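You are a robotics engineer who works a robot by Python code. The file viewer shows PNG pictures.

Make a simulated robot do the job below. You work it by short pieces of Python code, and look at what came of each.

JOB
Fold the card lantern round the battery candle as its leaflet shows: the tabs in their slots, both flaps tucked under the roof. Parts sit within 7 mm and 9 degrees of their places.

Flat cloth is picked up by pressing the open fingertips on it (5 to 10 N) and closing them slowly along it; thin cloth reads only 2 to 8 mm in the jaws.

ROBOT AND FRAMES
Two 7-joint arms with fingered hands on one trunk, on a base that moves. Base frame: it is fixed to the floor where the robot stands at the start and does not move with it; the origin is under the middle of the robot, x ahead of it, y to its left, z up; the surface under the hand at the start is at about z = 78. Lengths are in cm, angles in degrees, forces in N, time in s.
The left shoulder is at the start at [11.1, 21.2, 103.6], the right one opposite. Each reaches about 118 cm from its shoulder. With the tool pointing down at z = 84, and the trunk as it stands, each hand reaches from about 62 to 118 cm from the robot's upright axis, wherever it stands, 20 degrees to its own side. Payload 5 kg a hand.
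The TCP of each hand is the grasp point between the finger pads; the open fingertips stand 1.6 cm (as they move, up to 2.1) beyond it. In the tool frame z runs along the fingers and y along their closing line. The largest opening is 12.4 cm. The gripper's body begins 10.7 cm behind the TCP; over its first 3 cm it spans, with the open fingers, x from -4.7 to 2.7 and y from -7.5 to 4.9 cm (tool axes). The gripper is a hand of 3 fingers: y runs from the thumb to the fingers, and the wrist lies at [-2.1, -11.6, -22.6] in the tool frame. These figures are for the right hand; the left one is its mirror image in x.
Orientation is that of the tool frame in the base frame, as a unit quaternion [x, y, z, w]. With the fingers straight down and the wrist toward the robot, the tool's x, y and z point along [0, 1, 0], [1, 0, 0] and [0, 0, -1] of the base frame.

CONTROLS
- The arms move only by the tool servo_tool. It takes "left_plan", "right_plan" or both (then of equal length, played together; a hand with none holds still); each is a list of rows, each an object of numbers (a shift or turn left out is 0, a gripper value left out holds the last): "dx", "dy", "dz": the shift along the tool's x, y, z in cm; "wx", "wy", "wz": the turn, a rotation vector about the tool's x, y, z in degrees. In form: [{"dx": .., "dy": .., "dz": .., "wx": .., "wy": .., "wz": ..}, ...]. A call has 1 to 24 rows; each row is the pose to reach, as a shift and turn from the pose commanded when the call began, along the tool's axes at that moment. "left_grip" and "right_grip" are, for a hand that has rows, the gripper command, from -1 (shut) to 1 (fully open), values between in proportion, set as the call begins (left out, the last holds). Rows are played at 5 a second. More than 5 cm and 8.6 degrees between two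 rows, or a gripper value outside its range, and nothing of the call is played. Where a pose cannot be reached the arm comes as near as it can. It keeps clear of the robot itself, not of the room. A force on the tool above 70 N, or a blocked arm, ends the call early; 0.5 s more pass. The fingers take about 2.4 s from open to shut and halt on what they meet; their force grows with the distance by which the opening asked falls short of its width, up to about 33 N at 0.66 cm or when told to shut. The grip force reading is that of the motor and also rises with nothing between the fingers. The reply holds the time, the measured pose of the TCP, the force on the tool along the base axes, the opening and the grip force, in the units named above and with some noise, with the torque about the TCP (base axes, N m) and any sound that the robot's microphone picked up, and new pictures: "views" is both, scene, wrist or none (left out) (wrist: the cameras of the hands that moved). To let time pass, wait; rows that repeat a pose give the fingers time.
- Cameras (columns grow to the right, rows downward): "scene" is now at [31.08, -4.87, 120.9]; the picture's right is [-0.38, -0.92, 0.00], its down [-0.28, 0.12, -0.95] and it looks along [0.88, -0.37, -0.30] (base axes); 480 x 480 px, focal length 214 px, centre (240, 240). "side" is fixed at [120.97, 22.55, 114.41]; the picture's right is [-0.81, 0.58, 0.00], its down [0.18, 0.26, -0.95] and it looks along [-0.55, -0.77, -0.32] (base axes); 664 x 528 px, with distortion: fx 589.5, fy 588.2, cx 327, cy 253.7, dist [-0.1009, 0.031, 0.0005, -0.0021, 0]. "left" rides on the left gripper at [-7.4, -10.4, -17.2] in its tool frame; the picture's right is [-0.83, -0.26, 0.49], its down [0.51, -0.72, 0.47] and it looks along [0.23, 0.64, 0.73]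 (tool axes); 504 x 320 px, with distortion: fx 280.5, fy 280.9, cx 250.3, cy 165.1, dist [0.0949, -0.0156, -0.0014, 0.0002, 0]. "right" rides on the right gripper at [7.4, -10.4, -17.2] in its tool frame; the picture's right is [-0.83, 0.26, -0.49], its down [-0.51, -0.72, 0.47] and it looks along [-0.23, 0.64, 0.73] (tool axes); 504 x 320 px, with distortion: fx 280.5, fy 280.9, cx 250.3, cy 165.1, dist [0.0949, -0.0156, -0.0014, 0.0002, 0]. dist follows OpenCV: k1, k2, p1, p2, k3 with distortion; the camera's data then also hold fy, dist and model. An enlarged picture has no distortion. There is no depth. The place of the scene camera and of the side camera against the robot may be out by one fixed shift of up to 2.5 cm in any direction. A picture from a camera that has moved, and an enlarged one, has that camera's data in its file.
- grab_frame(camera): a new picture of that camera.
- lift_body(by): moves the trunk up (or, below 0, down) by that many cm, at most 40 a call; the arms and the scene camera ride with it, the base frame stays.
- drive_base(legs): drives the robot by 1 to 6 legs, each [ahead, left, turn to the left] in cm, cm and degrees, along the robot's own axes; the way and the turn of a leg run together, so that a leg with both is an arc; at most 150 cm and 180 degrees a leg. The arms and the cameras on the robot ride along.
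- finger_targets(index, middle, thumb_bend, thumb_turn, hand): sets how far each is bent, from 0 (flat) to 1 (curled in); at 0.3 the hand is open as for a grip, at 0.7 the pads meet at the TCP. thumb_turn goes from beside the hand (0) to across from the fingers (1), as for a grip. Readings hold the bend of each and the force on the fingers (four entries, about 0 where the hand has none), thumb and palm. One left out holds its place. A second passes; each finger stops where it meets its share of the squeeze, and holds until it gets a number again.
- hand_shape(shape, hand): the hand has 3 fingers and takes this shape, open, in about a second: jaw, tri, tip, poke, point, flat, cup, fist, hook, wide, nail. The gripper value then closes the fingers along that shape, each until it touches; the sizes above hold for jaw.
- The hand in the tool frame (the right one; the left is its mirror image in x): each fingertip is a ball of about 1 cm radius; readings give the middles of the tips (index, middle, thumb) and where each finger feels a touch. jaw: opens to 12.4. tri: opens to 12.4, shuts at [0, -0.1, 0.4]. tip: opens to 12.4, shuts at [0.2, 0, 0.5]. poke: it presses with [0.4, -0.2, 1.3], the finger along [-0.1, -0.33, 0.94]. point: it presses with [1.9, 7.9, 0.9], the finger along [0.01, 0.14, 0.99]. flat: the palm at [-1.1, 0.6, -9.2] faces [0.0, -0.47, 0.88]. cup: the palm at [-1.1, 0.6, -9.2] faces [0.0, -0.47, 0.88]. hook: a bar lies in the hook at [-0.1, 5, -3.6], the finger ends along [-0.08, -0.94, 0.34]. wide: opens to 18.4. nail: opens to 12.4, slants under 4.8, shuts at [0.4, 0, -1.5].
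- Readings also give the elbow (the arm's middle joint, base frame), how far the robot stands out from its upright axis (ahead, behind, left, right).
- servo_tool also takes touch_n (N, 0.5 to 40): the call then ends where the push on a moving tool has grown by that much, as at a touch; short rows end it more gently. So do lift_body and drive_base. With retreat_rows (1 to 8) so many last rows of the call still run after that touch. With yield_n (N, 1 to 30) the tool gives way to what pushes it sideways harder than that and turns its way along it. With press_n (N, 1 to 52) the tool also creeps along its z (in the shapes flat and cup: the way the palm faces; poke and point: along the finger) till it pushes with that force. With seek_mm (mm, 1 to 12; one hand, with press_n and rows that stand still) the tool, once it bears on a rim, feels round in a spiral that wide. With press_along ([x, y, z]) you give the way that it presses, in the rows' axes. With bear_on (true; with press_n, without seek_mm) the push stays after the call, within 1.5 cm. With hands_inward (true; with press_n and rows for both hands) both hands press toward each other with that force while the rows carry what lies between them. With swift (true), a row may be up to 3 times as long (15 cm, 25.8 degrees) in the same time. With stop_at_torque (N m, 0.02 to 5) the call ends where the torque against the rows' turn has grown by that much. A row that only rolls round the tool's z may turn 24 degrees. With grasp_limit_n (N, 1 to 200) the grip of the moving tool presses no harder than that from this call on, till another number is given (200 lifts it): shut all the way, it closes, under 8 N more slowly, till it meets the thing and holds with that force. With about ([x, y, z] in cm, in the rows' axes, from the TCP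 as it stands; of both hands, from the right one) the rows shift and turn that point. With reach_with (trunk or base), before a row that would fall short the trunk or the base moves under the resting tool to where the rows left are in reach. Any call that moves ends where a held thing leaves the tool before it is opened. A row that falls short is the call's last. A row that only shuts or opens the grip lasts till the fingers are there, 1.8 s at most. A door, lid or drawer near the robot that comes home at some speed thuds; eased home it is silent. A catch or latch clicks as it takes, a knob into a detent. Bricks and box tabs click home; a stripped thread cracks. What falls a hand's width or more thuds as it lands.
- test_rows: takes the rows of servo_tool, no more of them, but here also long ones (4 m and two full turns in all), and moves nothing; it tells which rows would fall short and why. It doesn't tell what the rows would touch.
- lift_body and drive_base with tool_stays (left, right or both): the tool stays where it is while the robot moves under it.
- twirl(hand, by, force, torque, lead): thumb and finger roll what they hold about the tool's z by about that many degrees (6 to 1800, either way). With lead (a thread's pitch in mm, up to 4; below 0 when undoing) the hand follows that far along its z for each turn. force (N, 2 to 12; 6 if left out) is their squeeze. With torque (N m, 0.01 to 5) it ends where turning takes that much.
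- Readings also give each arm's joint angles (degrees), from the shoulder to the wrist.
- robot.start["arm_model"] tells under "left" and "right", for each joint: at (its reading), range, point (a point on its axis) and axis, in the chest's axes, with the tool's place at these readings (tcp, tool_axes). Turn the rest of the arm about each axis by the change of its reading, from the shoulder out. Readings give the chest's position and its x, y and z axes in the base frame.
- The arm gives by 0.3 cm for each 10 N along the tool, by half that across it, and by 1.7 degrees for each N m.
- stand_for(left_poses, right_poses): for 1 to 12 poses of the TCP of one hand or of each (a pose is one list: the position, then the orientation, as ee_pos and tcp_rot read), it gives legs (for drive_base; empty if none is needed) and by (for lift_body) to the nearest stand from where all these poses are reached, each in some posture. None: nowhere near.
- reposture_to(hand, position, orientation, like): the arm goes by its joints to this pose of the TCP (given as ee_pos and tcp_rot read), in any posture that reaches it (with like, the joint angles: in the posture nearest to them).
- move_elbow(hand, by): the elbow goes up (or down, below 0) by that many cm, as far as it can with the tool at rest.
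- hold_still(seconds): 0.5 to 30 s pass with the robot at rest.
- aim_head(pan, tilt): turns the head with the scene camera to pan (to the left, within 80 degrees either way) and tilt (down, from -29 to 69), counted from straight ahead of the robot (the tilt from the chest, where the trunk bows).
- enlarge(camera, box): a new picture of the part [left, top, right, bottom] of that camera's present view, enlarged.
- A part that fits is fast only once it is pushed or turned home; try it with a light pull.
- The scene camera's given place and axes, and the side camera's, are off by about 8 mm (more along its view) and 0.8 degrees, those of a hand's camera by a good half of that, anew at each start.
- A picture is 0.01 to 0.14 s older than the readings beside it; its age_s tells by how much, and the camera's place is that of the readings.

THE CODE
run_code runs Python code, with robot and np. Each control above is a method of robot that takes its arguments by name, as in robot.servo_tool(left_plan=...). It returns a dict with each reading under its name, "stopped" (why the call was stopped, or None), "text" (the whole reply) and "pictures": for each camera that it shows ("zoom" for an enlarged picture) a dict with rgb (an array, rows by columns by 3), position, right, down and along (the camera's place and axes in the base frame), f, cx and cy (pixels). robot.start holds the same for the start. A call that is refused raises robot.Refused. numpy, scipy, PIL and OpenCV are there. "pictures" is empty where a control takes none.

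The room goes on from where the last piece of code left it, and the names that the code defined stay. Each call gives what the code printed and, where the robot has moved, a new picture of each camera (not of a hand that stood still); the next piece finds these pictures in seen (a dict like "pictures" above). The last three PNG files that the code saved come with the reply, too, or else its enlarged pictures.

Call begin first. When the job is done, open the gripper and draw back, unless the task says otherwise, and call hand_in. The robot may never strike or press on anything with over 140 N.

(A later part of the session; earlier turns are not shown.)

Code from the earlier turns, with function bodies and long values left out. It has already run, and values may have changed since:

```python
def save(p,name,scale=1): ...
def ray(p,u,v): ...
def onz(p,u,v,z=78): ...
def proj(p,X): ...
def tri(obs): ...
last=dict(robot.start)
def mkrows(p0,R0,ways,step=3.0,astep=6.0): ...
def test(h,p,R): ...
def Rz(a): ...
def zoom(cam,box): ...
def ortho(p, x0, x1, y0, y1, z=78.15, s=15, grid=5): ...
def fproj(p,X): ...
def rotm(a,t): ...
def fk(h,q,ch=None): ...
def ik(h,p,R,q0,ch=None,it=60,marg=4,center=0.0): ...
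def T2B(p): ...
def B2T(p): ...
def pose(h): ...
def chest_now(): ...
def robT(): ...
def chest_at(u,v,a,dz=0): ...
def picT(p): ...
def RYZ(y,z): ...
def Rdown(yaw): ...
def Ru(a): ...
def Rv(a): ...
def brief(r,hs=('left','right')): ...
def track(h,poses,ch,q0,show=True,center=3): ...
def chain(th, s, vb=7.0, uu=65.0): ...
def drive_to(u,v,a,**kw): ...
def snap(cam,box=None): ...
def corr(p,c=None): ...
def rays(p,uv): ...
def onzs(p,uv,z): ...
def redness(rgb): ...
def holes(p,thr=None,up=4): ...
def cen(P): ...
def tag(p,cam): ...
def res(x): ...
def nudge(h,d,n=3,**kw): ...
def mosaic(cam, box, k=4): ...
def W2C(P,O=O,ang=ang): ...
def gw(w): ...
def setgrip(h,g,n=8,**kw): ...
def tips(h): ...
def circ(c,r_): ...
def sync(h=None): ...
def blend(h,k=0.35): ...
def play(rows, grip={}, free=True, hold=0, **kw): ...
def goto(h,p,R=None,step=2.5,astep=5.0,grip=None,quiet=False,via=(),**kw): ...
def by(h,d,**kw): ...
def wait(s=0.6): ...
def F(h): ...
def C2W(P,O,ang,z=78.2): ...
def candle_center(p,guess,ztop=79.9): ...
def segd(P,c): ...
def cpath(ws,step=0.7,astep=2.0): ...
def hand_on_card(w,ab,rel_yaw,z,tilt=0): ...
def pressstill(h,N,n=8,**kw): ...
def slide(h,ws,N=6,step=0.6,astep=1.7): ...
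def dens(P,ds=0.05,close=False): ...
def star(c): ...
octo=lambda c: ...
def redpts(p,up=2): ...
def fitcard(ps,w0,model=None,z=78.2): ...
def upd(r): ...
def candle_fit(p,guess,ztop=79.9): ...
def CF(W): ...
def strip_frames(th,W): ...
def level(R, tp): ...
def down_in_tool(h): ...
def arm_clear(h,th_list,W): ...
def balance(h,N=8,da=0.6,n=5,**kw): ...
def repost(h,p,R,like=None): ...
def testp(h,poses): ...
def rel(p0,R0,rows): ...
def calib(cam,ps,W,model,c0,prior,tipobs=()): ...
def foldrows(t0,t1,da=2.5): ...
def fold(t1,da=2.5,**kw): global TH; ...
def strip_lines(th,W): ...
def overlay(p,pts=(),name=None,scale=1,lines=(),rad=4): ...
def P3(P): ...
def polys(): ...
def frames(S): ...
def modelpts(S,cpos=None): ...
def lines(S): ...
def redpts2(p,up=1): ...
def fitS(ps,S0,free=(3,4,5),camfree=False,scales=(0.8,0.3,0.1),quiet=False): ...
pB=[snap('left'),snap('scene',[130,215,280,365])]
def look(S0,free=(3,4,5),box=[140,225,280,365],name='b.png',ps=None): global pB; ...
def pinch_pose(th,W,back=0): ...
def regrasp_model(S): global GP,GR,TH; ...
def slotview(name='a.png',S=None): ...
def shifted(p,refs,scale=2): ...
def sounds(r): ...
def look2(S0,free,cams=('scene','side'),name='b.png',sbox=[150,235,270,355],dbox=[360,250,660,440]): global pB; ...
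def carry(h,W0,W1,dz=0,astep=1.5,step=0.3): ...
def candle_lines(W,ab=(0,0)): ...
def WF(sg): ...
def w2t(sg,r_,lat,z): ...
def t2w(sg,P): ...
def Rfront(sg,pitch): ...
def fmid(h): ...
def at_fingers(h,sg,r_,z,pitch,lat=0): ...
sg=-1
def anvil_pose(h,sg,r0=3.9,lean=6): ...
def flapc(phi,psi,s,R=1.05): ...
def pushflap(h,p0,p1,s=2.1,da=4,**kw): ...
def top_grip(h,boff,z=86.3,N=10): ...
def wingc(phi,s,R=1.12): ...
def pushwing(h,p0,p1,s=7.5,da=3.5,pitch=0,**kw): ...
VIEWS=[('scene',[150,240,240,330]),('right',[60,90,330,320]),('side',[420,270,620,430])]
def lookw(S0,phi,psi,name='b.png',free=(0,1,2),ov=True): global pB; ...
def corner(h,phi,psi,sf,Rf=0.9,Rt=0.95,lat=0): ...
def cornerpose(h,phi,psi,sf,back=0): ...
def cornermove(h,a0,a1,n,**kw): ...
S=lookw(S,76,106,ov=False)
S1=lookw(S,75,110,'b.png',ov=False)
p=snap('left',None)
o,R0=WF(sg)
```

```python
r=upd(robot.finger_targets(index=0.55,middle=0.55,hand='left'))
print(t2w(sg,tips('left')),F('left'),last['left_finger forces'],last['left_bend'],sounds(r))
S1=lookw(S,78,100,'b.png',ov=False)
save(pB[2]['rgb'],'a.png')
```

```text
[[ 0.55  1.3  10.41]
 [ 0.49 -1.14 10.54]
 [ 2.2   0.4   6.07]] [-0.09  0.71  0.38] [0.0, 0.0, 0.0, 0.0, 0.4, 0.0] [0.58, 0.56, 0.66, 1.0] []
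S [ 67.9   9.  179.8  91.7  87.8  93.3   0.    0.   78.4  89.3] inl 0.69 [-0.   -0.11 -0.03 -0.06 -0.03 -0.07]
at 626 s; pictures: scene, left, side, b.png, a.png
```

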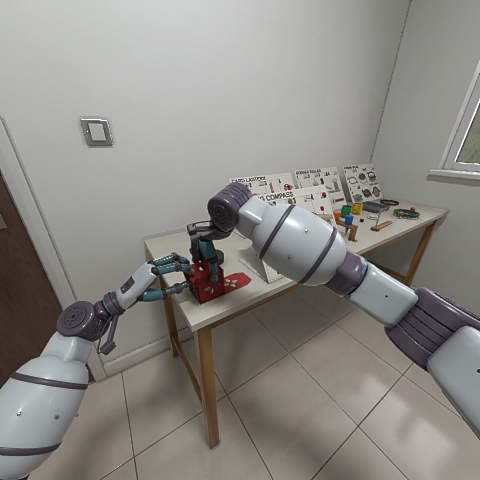

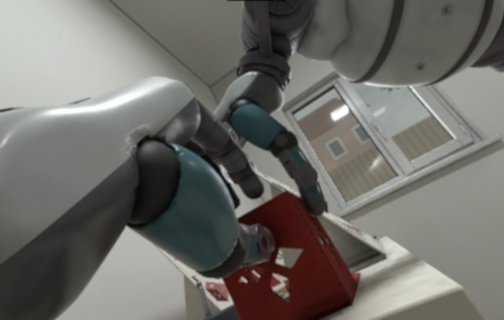

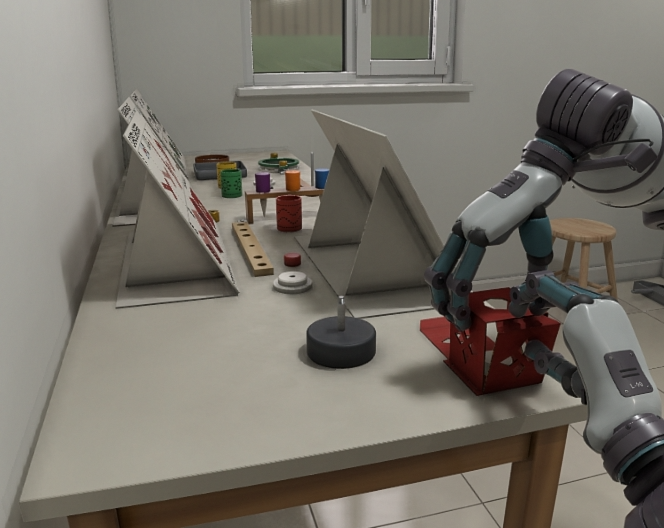

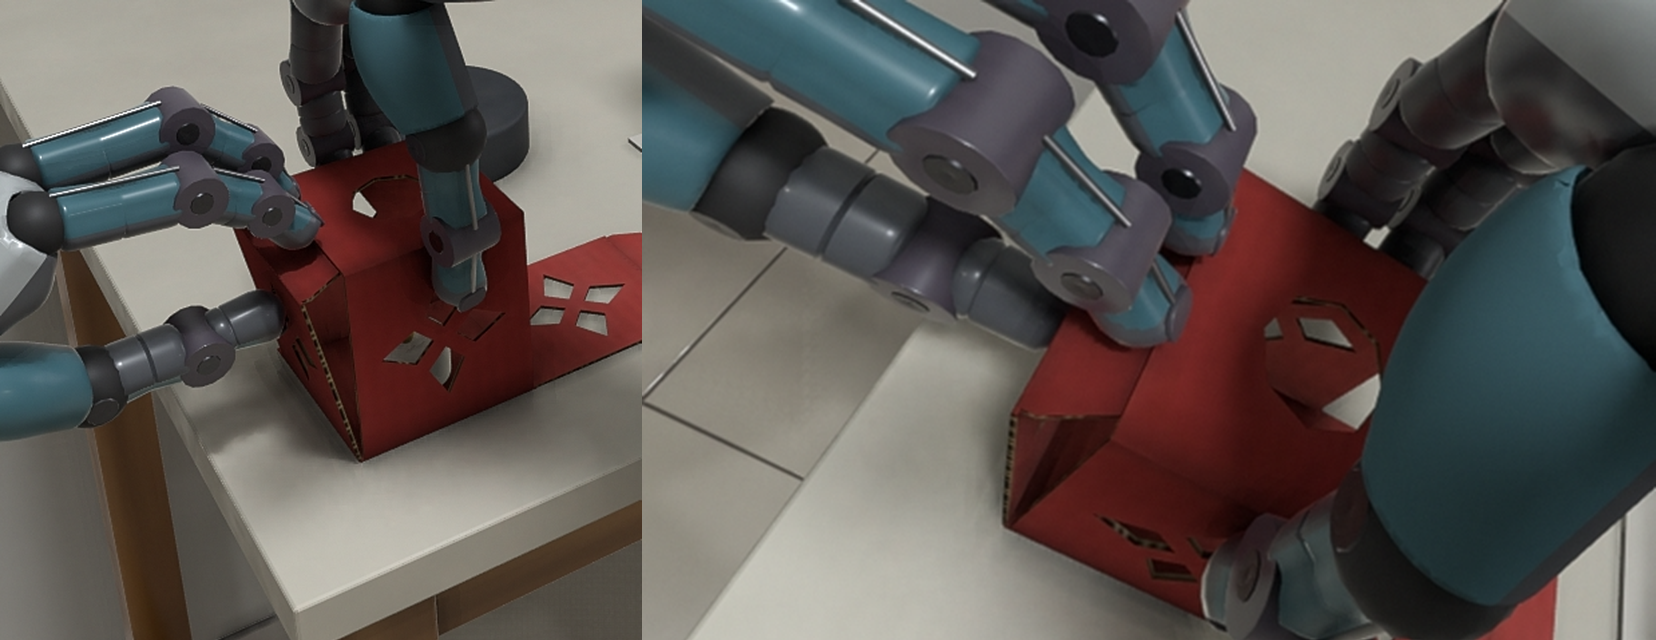

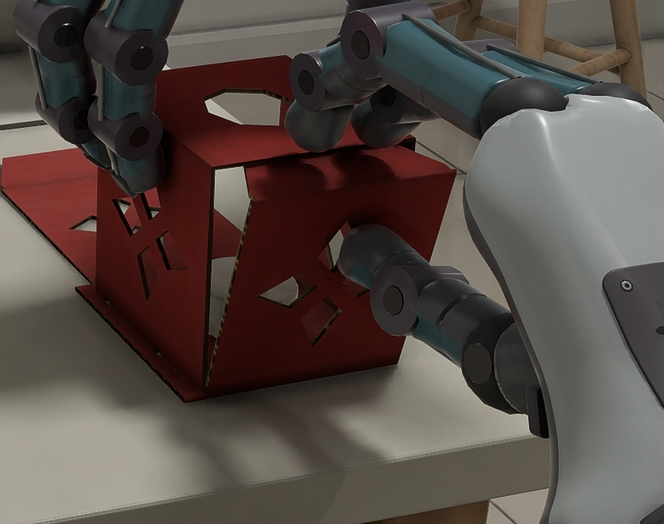

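```python
def thumb_to(h,r_,z,lat=None,step=0.15,**kw):
    t=t2w(sg,tips(h))[2];o,R0=WF(sg)
    d=np.array([r_-t[0],0 if lat is None else lat-t[1],z-t[2]])
    r=goto(h,pose(h)[0]+R0.apply(d),step=step,free=False,hold=3,quiet=True,**kw)
    print(t2w(sg,tips(h))[2],'F',R0.inv().apply(F(h)),'ff',last[h+'_finger forces'],r['stopped'],sounds(r));return r
def push_by(h,dr,dz=0,dl=0,step=0.1,**kw):
    o,R0=WF(sg)
    r=by(h,R0.apply([dr,dl,dz]),step=step,free=False,hold=3,quiet=True,**kw)
    oh='right' if h=='left' else 'left'
    print(t2w(sg,tips(h))[2],'F',R0.inv().apply(F(h)),'ff',last[h+'_finger forces'],'| other',R0.inv().apply(F(oh)),r['stopped'],sounds(r));return r
push_by('left',0.0,1.4,step=0.2)
for i in range(4):
    push_by('left',-0.2,0.04)
S1=lookw(S,84,90,'b.png',ov=False)
save(pB[2]['rgb'],'a.png')
```

```text
[2.35 0.42 7.56] F [ 0.56 -0.26 -0.25] ff [0.1, 0.1, 0.0, 0.1, 0.3, 0.0] | other [-0.28  0.3   2.21] None []
[2.01 0.49 7.66] F [0.39 0.08 0.03] ff [0.0, 0.0, 0.0, 0.1, 0.2, 0.0] | other [-0.54  0.05  2.03] None []
[1.91 0.48 7.63] F [ 0.28  0.13 -0.4 ] ff [0.0, 0.0, 0.0, 0.1, 0.3, 0.1] | other [-0.47 -0.32  2.19] None []
[1.71 0.36 7.61] F [ 0.85  0.22 -0.1 ] ff [0.0, 0.0, 0.1, 0.1, 1.1, 0.1] | other [-0.99 -0.02  2.05] None []
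[1.53 0.32 7.55] F [ 3.2   0.17 -0.12] ff [0.1, 0.1, 0.1, 0.1, 3.1, 0.0] | other [-2.6  -0.29  2.12] None []
S [ 68.    8.7 180.6  91.7  87.8  93.3   0.    0.   86.3 108.7] inl 0.74 [-0.13  0.01  0.02  0.05  0.12 -0.  ]
at 634 s; pictures: scene, left, side, b.png, a.png
```

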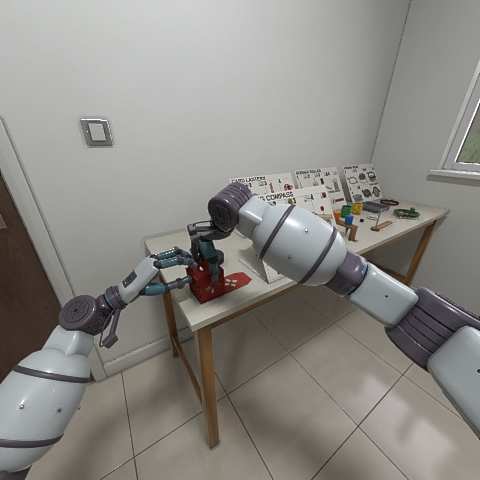

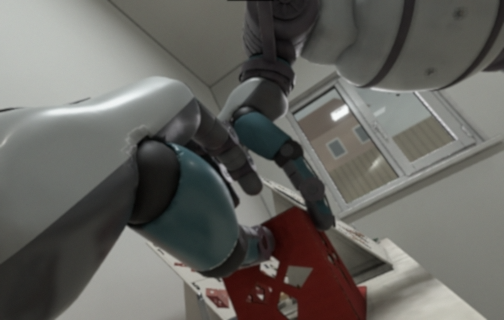

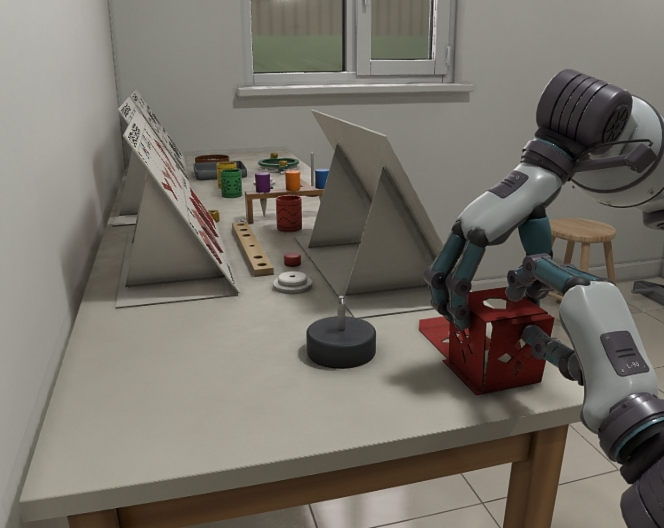

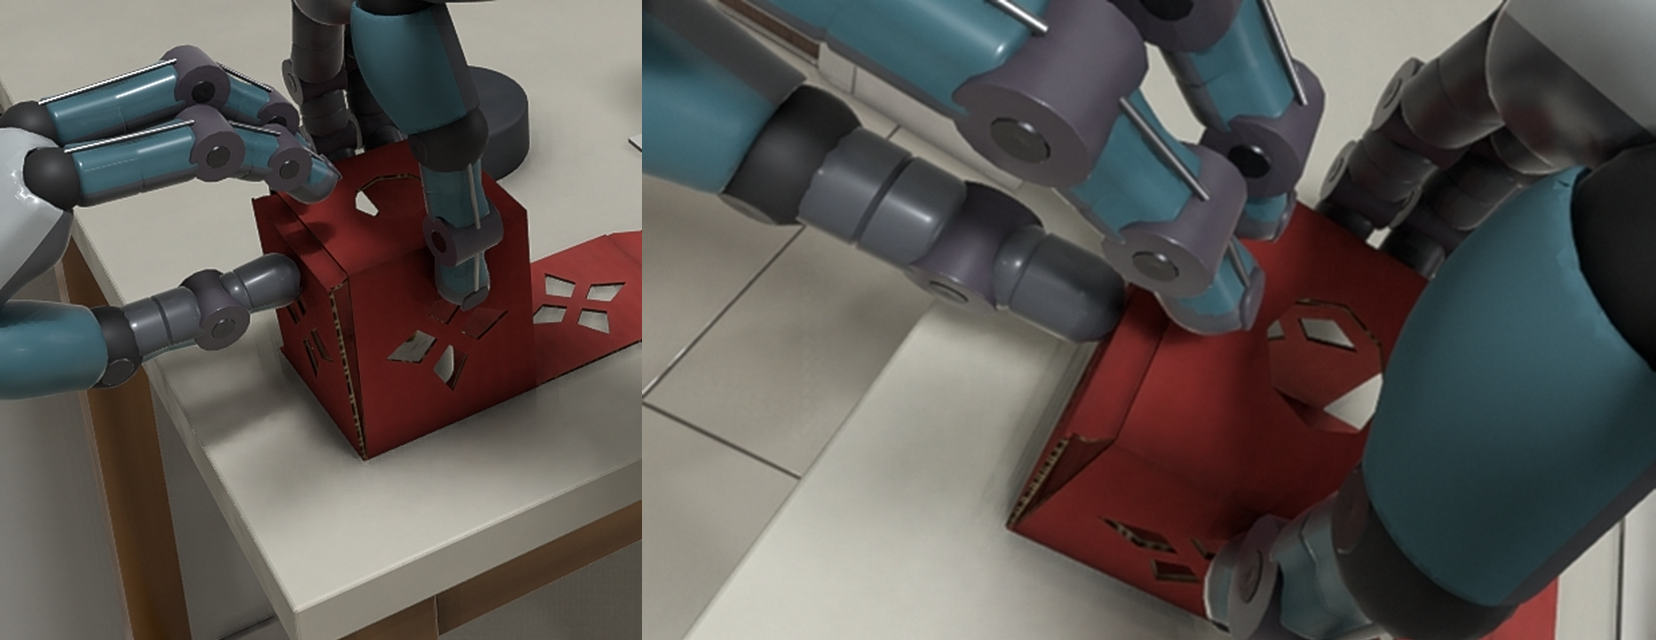

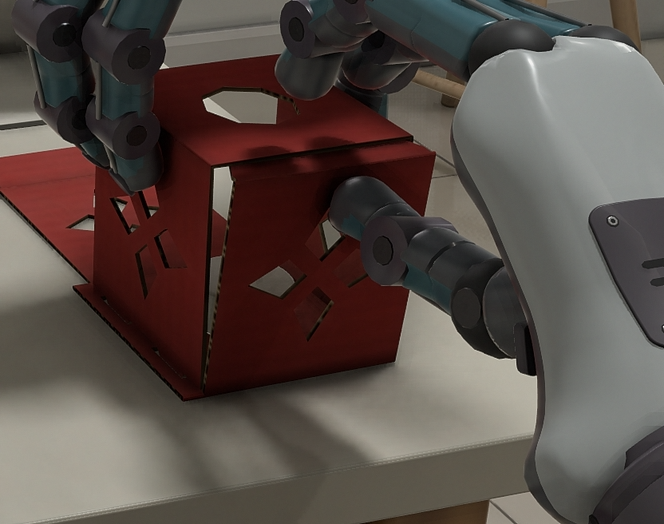

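```python
p1=snap('right',[180,220,270,310]);p2=snap('scene',[185,268,215,298]);p3=snap('side',[470,305,560,345])
save(np.hstack([p1['rgb'][:480,:480],p2['rgb'][:480,:480]]) if p1['rgb'].shape[0]>=480 else p1['rgb'],'a.png');save(p3['rgb'],'b.png');print(p1['rgb'].shape,p2['rgb'].shape)
save(p2['rgb'],'c.png')
```

```text
(319, 504, 3) (480, 480, 3)
at 634 s; pictures: a.png, b.png, c.png
```

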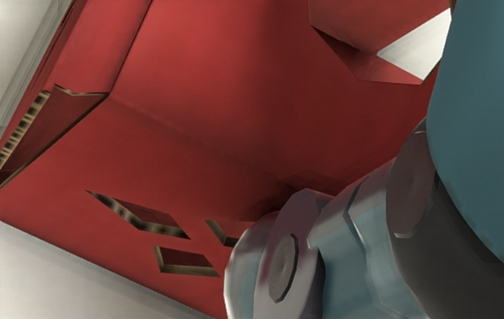

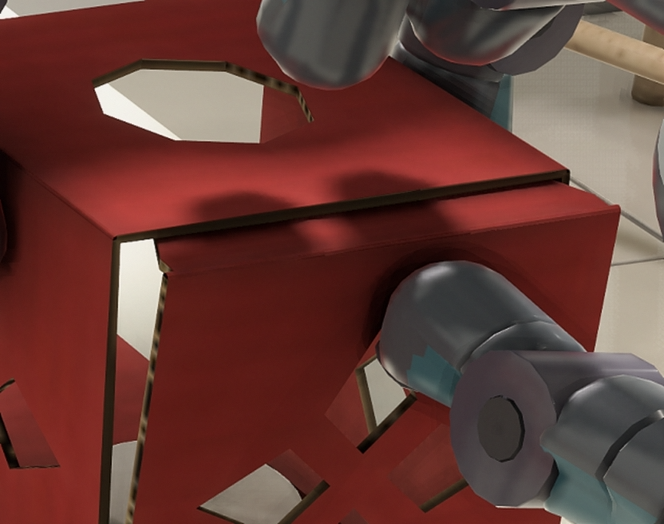

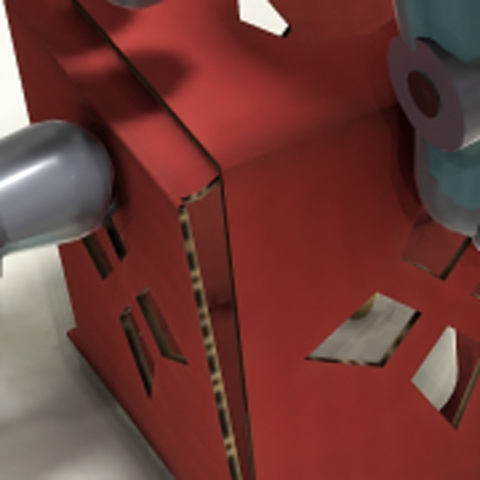

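```python
r=setgrip('right',-1,n=3,grasp_limit_n=14)
for i in range(6):
    r=push_by('left',-0.1,0.01,step=0.05)
    if last['left_finger forces'][4]>6.5:break
p3=snap('side',[470,305,560,345]);save(p3['rgb'],'b.png')
p2=snap('scene',[185,268,215,298]);save(p2['rgb'],'c.png')
```

```text
[1.51 0.3  7.58] F [ 3.5   0.28 -0.27] ff [0.1, 0.0, 0.0, 0.0, 3.5, 0.0] | other [-2.99 -0.3   2.29] None []
[1.31 0.39 7.75] F [ 5.48  0.08 -0.43] ff [0.0, 0.0, 0.0, 0.1, 5.2, 0.0] | other [-3.9   0.25  2.34] None []
[1.22 0.3  7.66] F [ 5.37 -0.29  0.04] ff [0.0, 0.0, 0.0, 0.0, 5.2, 0.0] | other [-4.72  0.2   2.24] None []
[1.17 0.25 7.63] F [5.92 0.34 1.31] ff [0.1, 0.0, 0.0, 0.1, 6.0, 0.0] | other [-5.    0.24  2.25] None []
[0.99 0.32 7.65] F [7.2  0.16 0.44] ff [0.0, 0.0, 0.1, 0.0, 7.6, 0.0] | other [-6.03 -0.09  2.21] None []
at 641 s; pictures: scene, left, side, b.png, c.png
```

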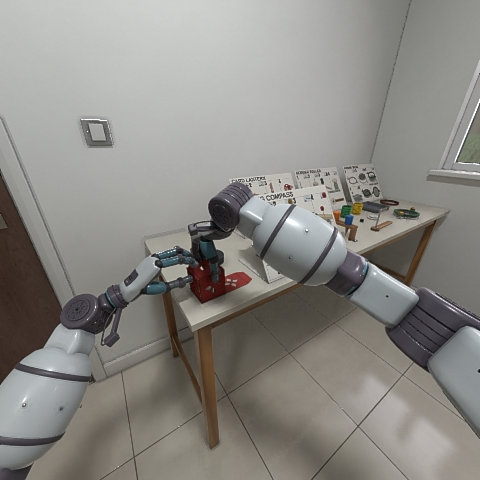

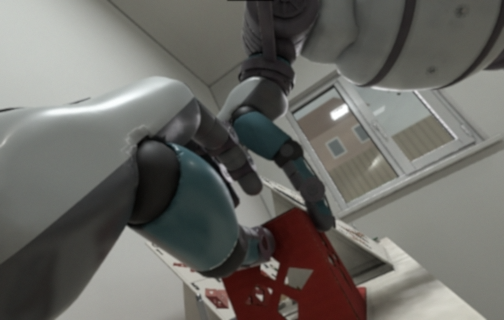

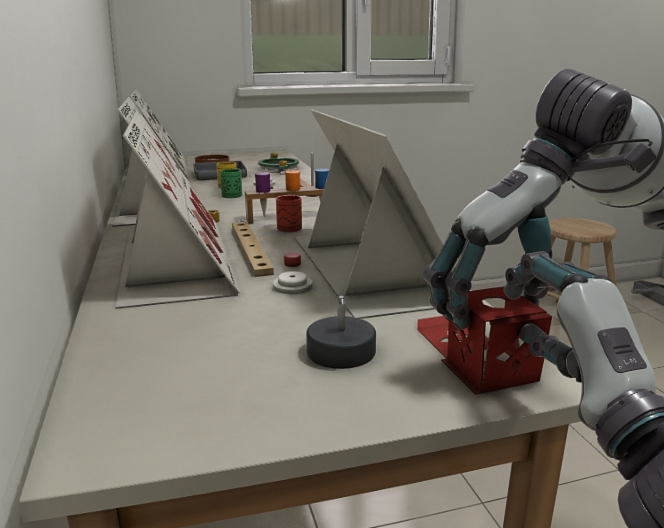

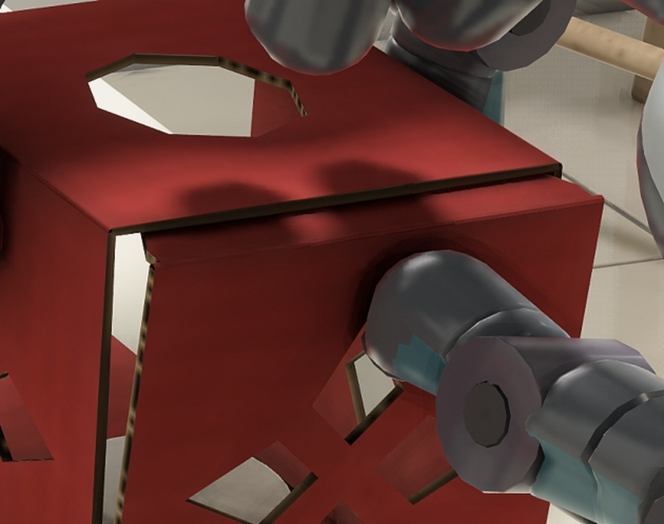

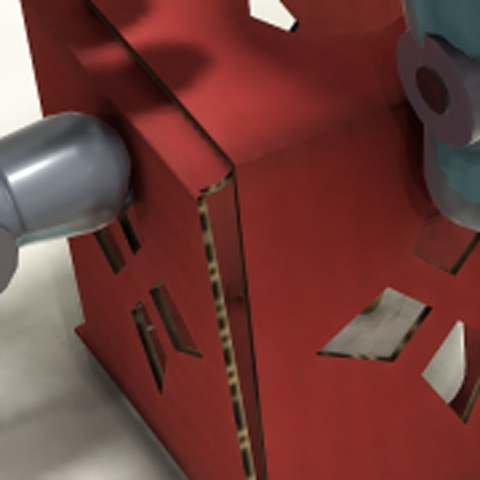

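```python
r=setgrip('right',-1,n=3,grasp_limit_n=20)
ims=[]
for i in range(8):
    r=push_by('left',-0.1,0.0,step=0.05)
    if last['left_finger forces'][4]>11.5 or sounds(r):break
p3=snap('side',[470,305,560,345]);save(p3['rgb'],'b.png')
p2=snap('scene',[185,268,215,298]);save(p2['rgb'],'c.png')
print(last['right_finger forces'],last['right_gripper_width'])
```

```text
[1.01 0.29 7.72] F [8.31 0.03 0.72] ff [0.0, 0.0, 0.0, 0.1, 8.6, 0.1] | other [-7.56  0.09  2.73] None []
[1.01 0.29 7.72] F [8.24 0.37 0.95] ff [0.0, 0.0, 0.0, 0.1, 8.3, 0.0] | other [-7.41  0.36  2.86] None []
[1.06 0.23 7.58] F [ 7.81 -0.5   0.72] ff [0.0, 0.1, 0.0, 0.1, 7.6, 0.0] | other [-7.71  0.19  2.89] None []
[1.04 0.3  7.6 ] F [ 9.61 -0.06  1.25] ff [0.0, 0.0, 0.0, 0.0, 9.5, 0.1] | other [-8.85  0.48  2.58] None []
[0.8  0.34 7.5 ] F [10.84  0.26  0.8 ] ff [0.0, 0.0, 0.0, 0.0, 10.6, 0.0] | other [-9.89  0.25  2.91] None []
[0.74 0.29 7.49] F [11.39  0.18  1.08] ff [0.0, 0.1, 0.0, 0.1, 11.5, 0.0] | other [-9.94  0.25  2.62] None []
[0.73 0.22 7.62] F [12.5   1.02  1.69] ff [0.0, 0.0, 0.0, 0.1, 12.0, 0.0] | other [-11.43   0.08   2.86] None []
[12.8, 7.2, 0.0, 0.0, 20.1, 0.1] 7.52
at 651 s; pictures: scene, left, side, b.png, c.png
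```

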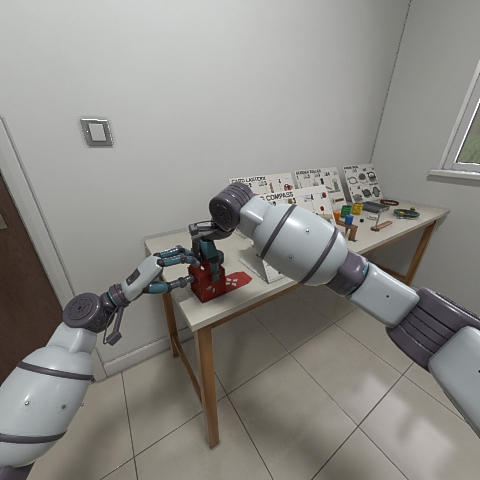

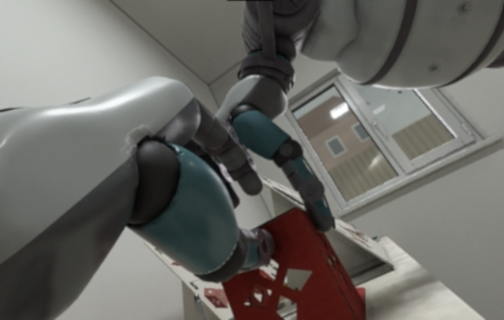

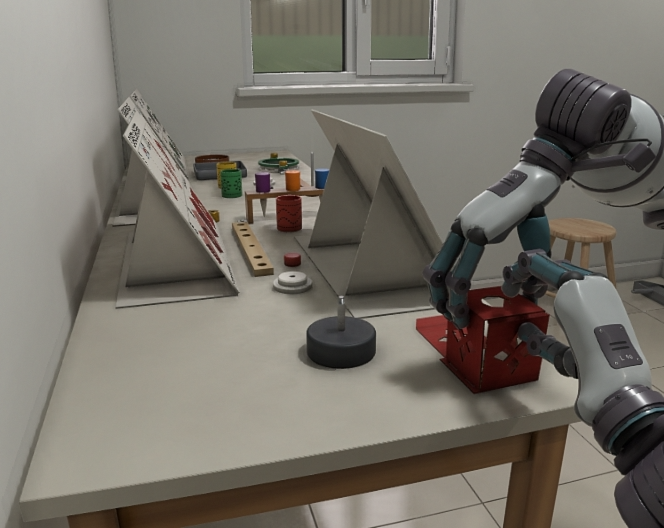

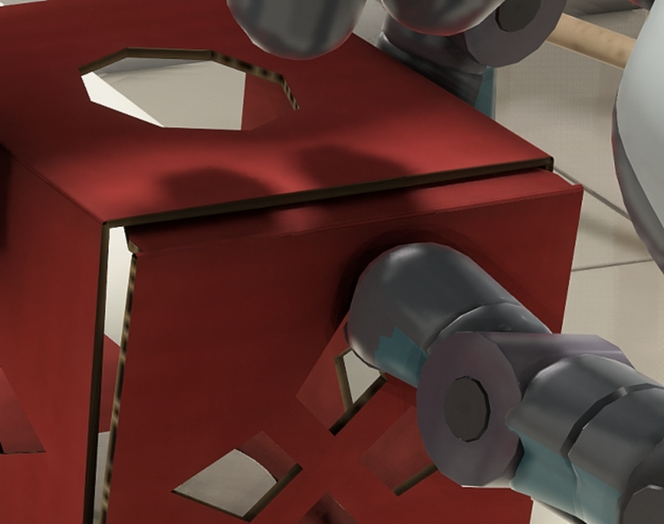

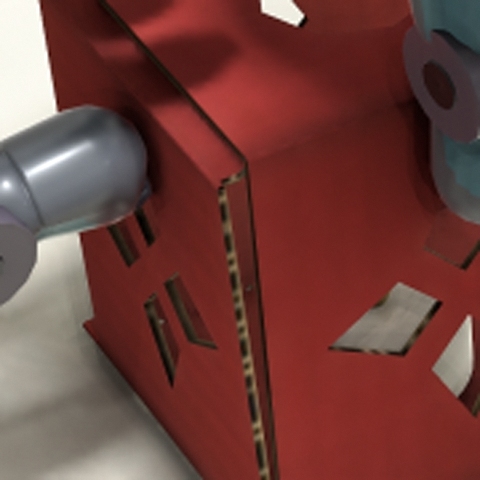

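```python
r=upd(robot.hold_still(seconds=6));o,R0=WF(sg)
print(R0.inv().apply(F('left')),last['left_finger forces'],t2w(sg,tips('left'))[2],sounds(r))
p3=snap('side',[470,305,560,345]);save(p3['rgb'],'b.png')
p2=snap('scene',[185,268,215,298]);save(p2['rgb'],'c.png')
```

```text
[11.54  0.34  1.64] [0.0, 0.0, 0.1, 0.0, 10.5, 0.0] [0.88 0.25 7.7 ] []
at 657 s; pictures: scene, side, b.png, c.png
```

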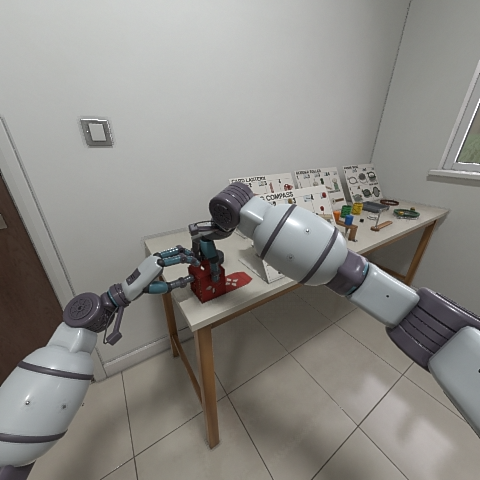

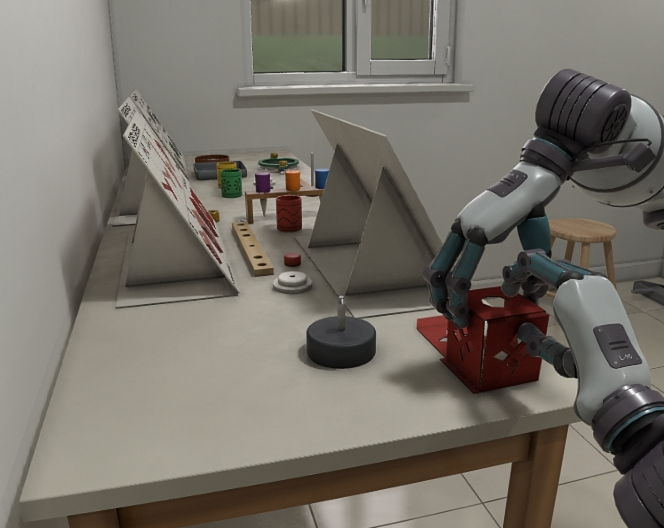

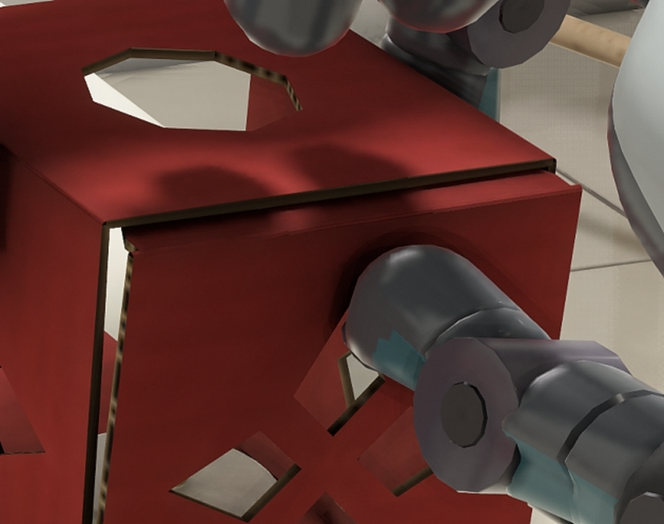

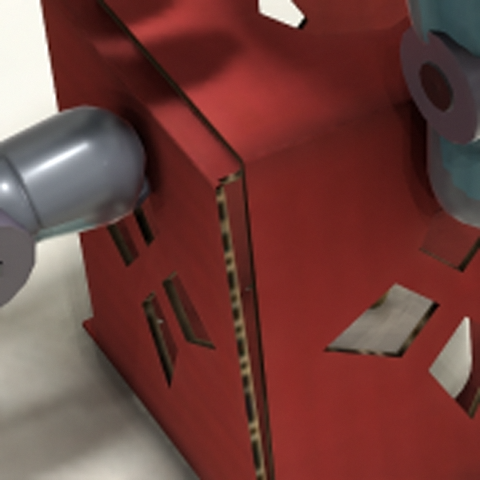

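```python
ims=[]
for i in range(8):
    r=push_by('left',0.2,0.0,step=0.07)
    if i in(3,):ims.append(snap('side',[470,305,560,345])['rgb'])
    if last['left_finger forces'][4]<0.25:break
p3=snap('side',[470,305,560,345]);save(p3['rgb'],'b.png');save(ims[0],'a.png')
p2=snap('scene',[185,268,215,298]);save(p2['rgb'],'c.png')
```

```text
[0.97 0.1  7.73] F [ 8.18 -0.78  1.47] ff [0.1, 0.1, 0.0, 0.1, 7.8, 0.0] | other [-8.7   1.22  2.64] None []
[0.97 0.22 7.7 ] F [ 5.6  -0.81  0.39] ff [0.0, 0.1, 0.0, 0.0, 5.3, 0.0] | other [-6.11  1.12  2.3 ] None []
[1.16 0.29 7.62] F [ 2.34 -0.6   0.55] ff [0.1, 0.0, 0.0, 0.0, 2.6, 0.0] | other [-3.22  0.87  2.67] None []
[1.28 0.27 7.65] F [ 1.23 -0.15  0.21] ff [0.0, 0.0, 0.0, 0.0, 1.8, 0.0] | other [-2.67  0.31  2.46] None []
[1.34 0.19 7.65] F [-0.28  0.24 -0.11] ff [0.0, 0.1, 0.0, 0.0, 0.1, 0.0] | other [-0.38 -0.32  2.59] None []
at 663 s; pictures: scene, right, left, side, b.png, a.png, c.png
```

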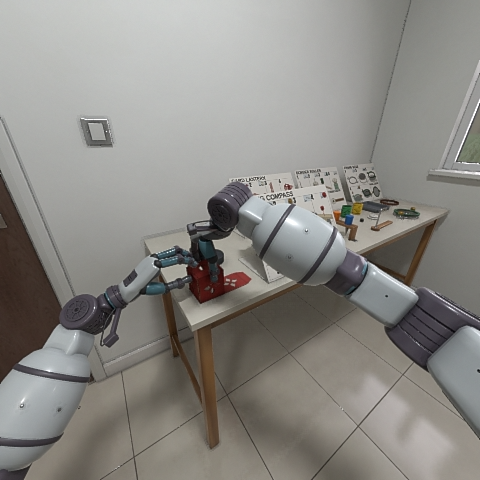

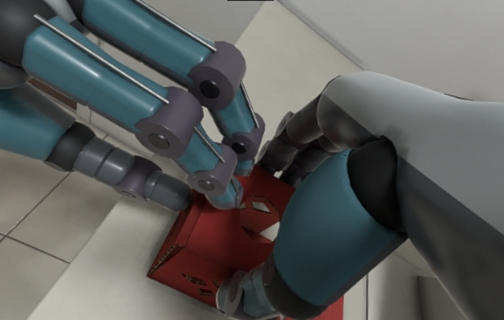

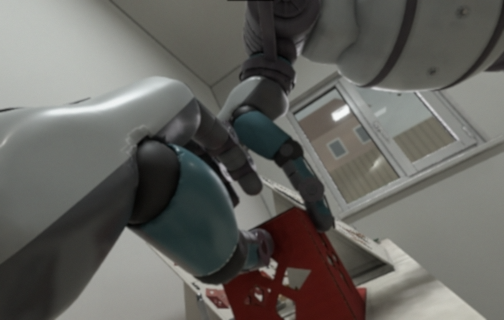

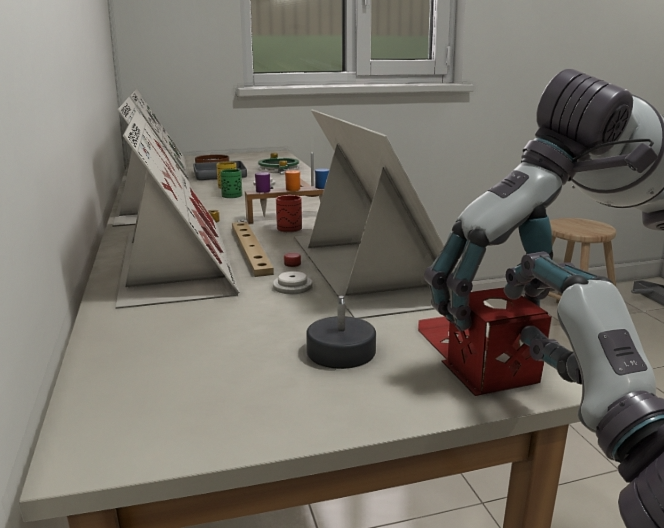

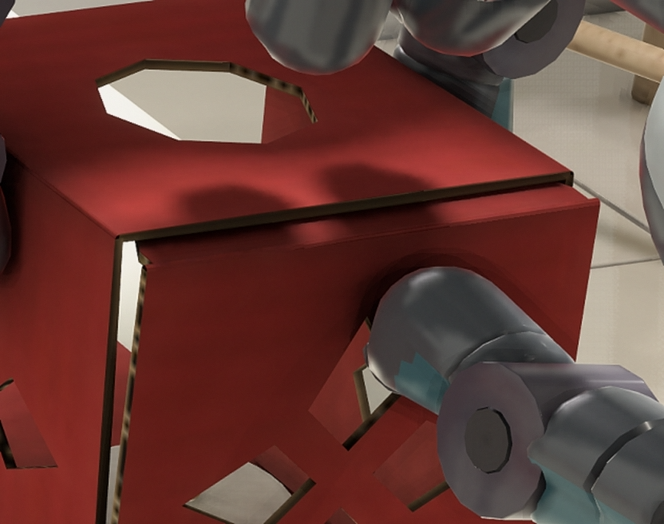

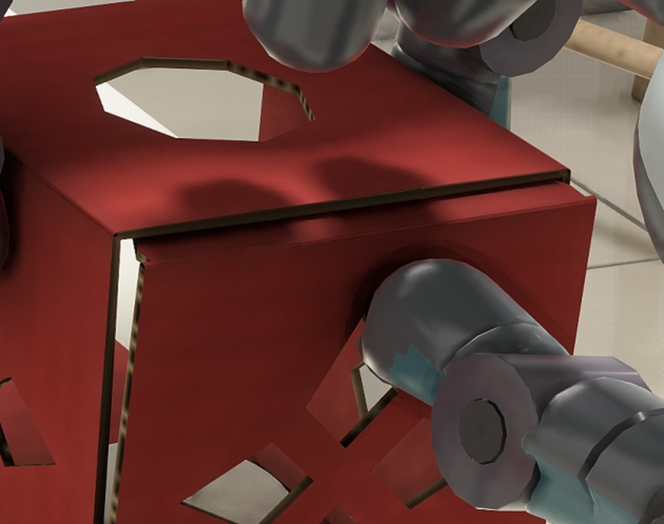

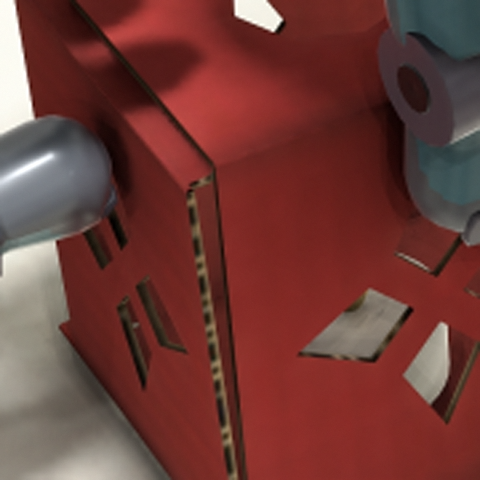

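```python
r=push_by('left',1.2,0.0,step=0.2)
r=setgrip('right',-1,n=3,grasp_limit_n=10)
r=upd(robot.hold_still(seconds=8))
S0=S.copy();S0[8]=87;S0[9]=93
pB=[snap(c,b) for c,b in VIEWS]
S1=fitS(pB,S0,free=(0,1,2,3,4,5,8),camfree=True,scales=(1.0,0.4,0.15));print(S1)
ims=[np.array(overlay(p,[],None,642/p['rgb'].shape[0],lines(S1)))[:640] for p in pB[:2]];save(np.hstack(ims),'a.png')
p3=snap('side',[470,305,560,345]);save(p3['rgb'],'b.png')
save(pB[2]['rgb'],'c.png')
```

```text
[2.61 0.32 7.63] F [-0.06 -0.05 -0.13] ff [0.0, 0.0, 0.0, 0.0, 0.0, 0.1] | other [-0.31  0.1   2.49] None []
S [ 68.2   8.9 180.2  90.6  89.1  91.8   0.    0.   88.5  93. ] inl 0.76 [-0.1  -0.02 -0.01  0.01  0.12 -0.04]
[ 68.15   8.87 180.24  90.58  89.09  91.75   0.     0.    88.5   93.  ]
at 674 s; pictures: scene, left, side, a.png, b.png, c.png
```

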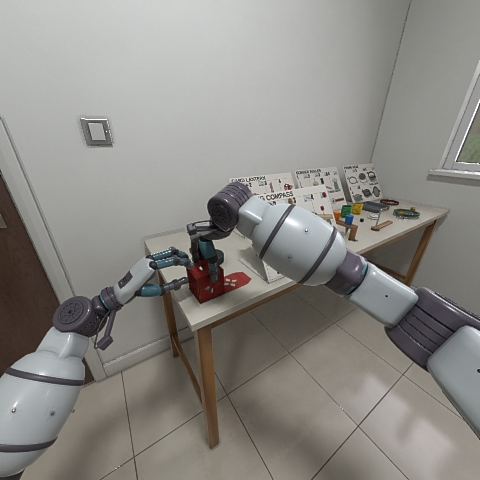

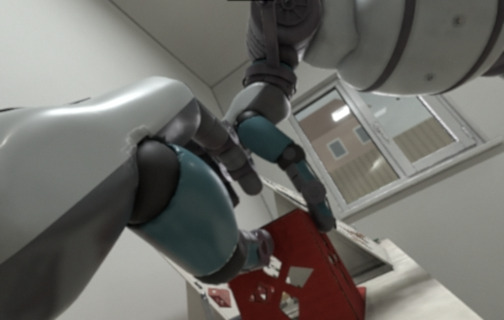

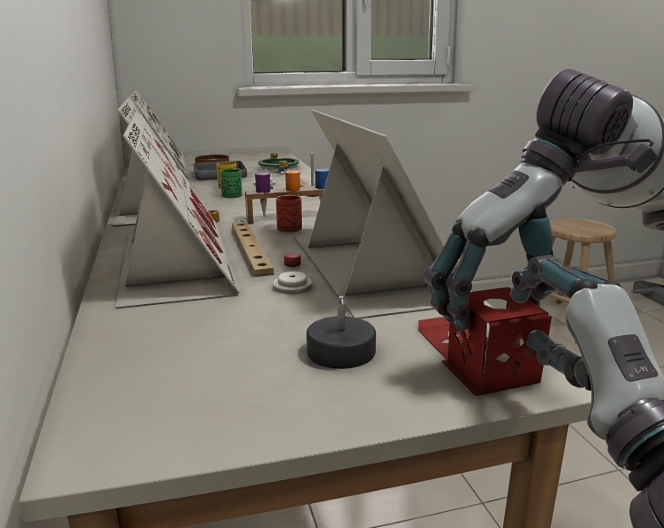

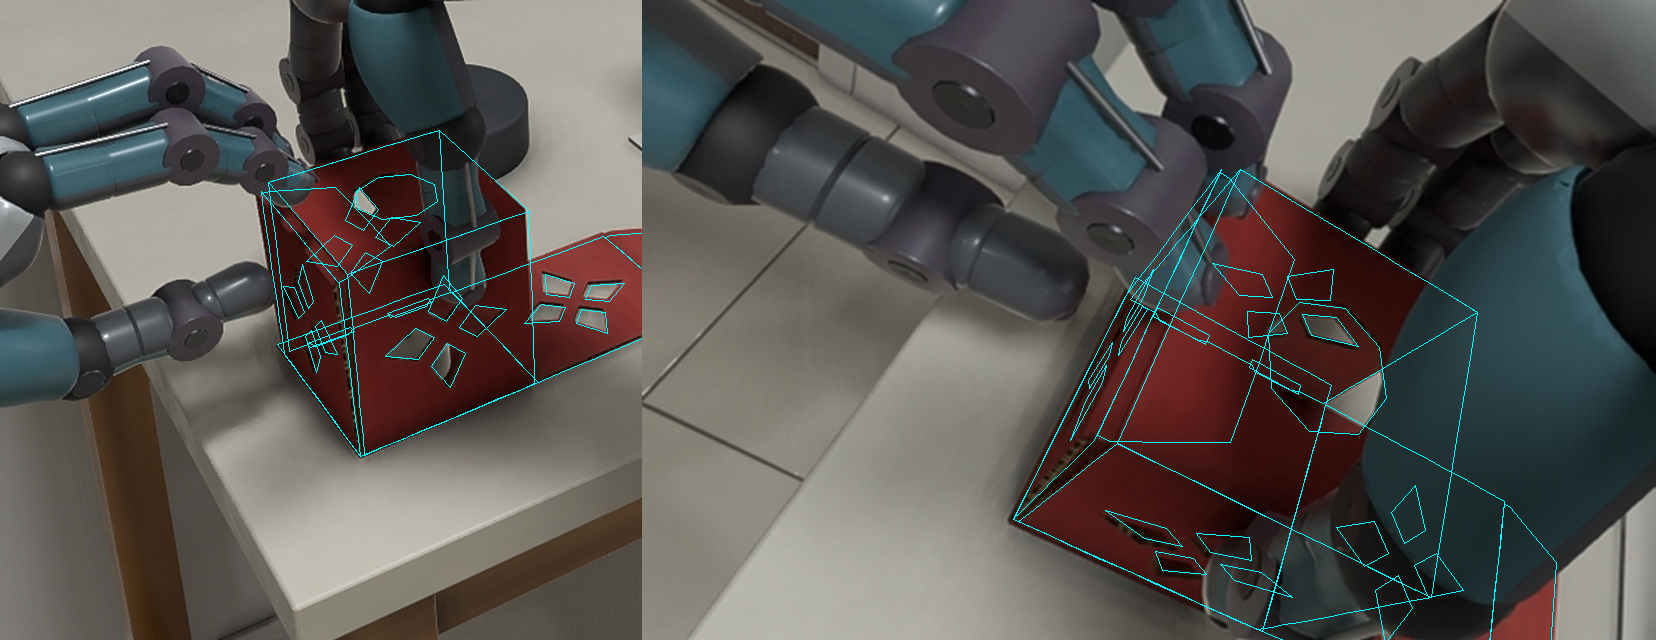

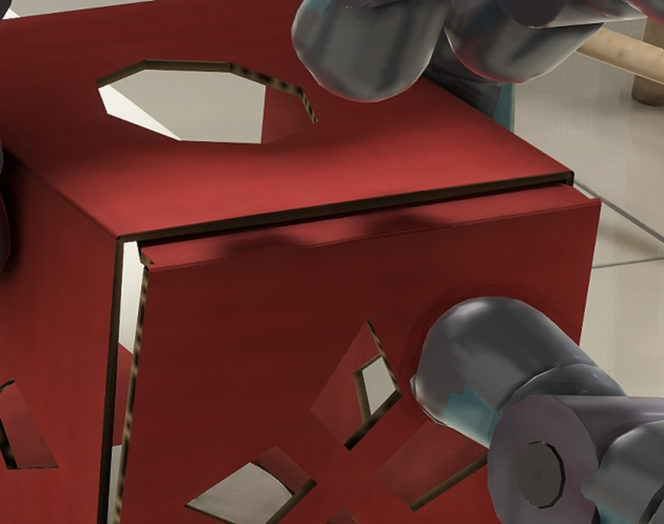

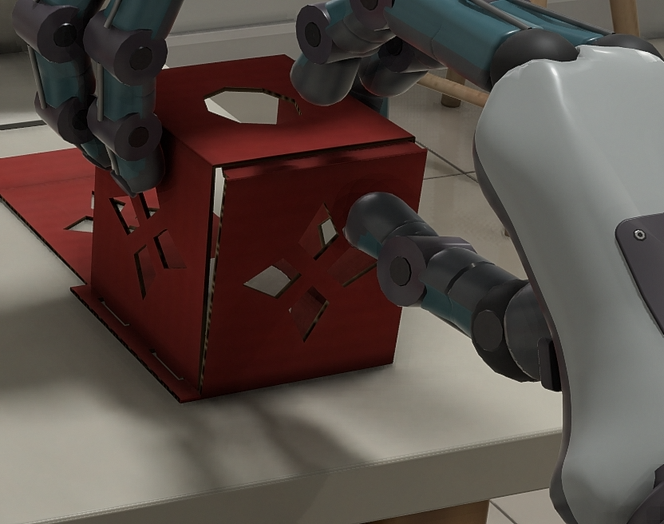

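```python
p3=snap('side',[435,350,500,400]);save(p3['rgb'],'b.png')
overlay(p3,[],'a.png',1,lines(S1))
```

```text
at 674 s; pictures: b.png, a.png
```

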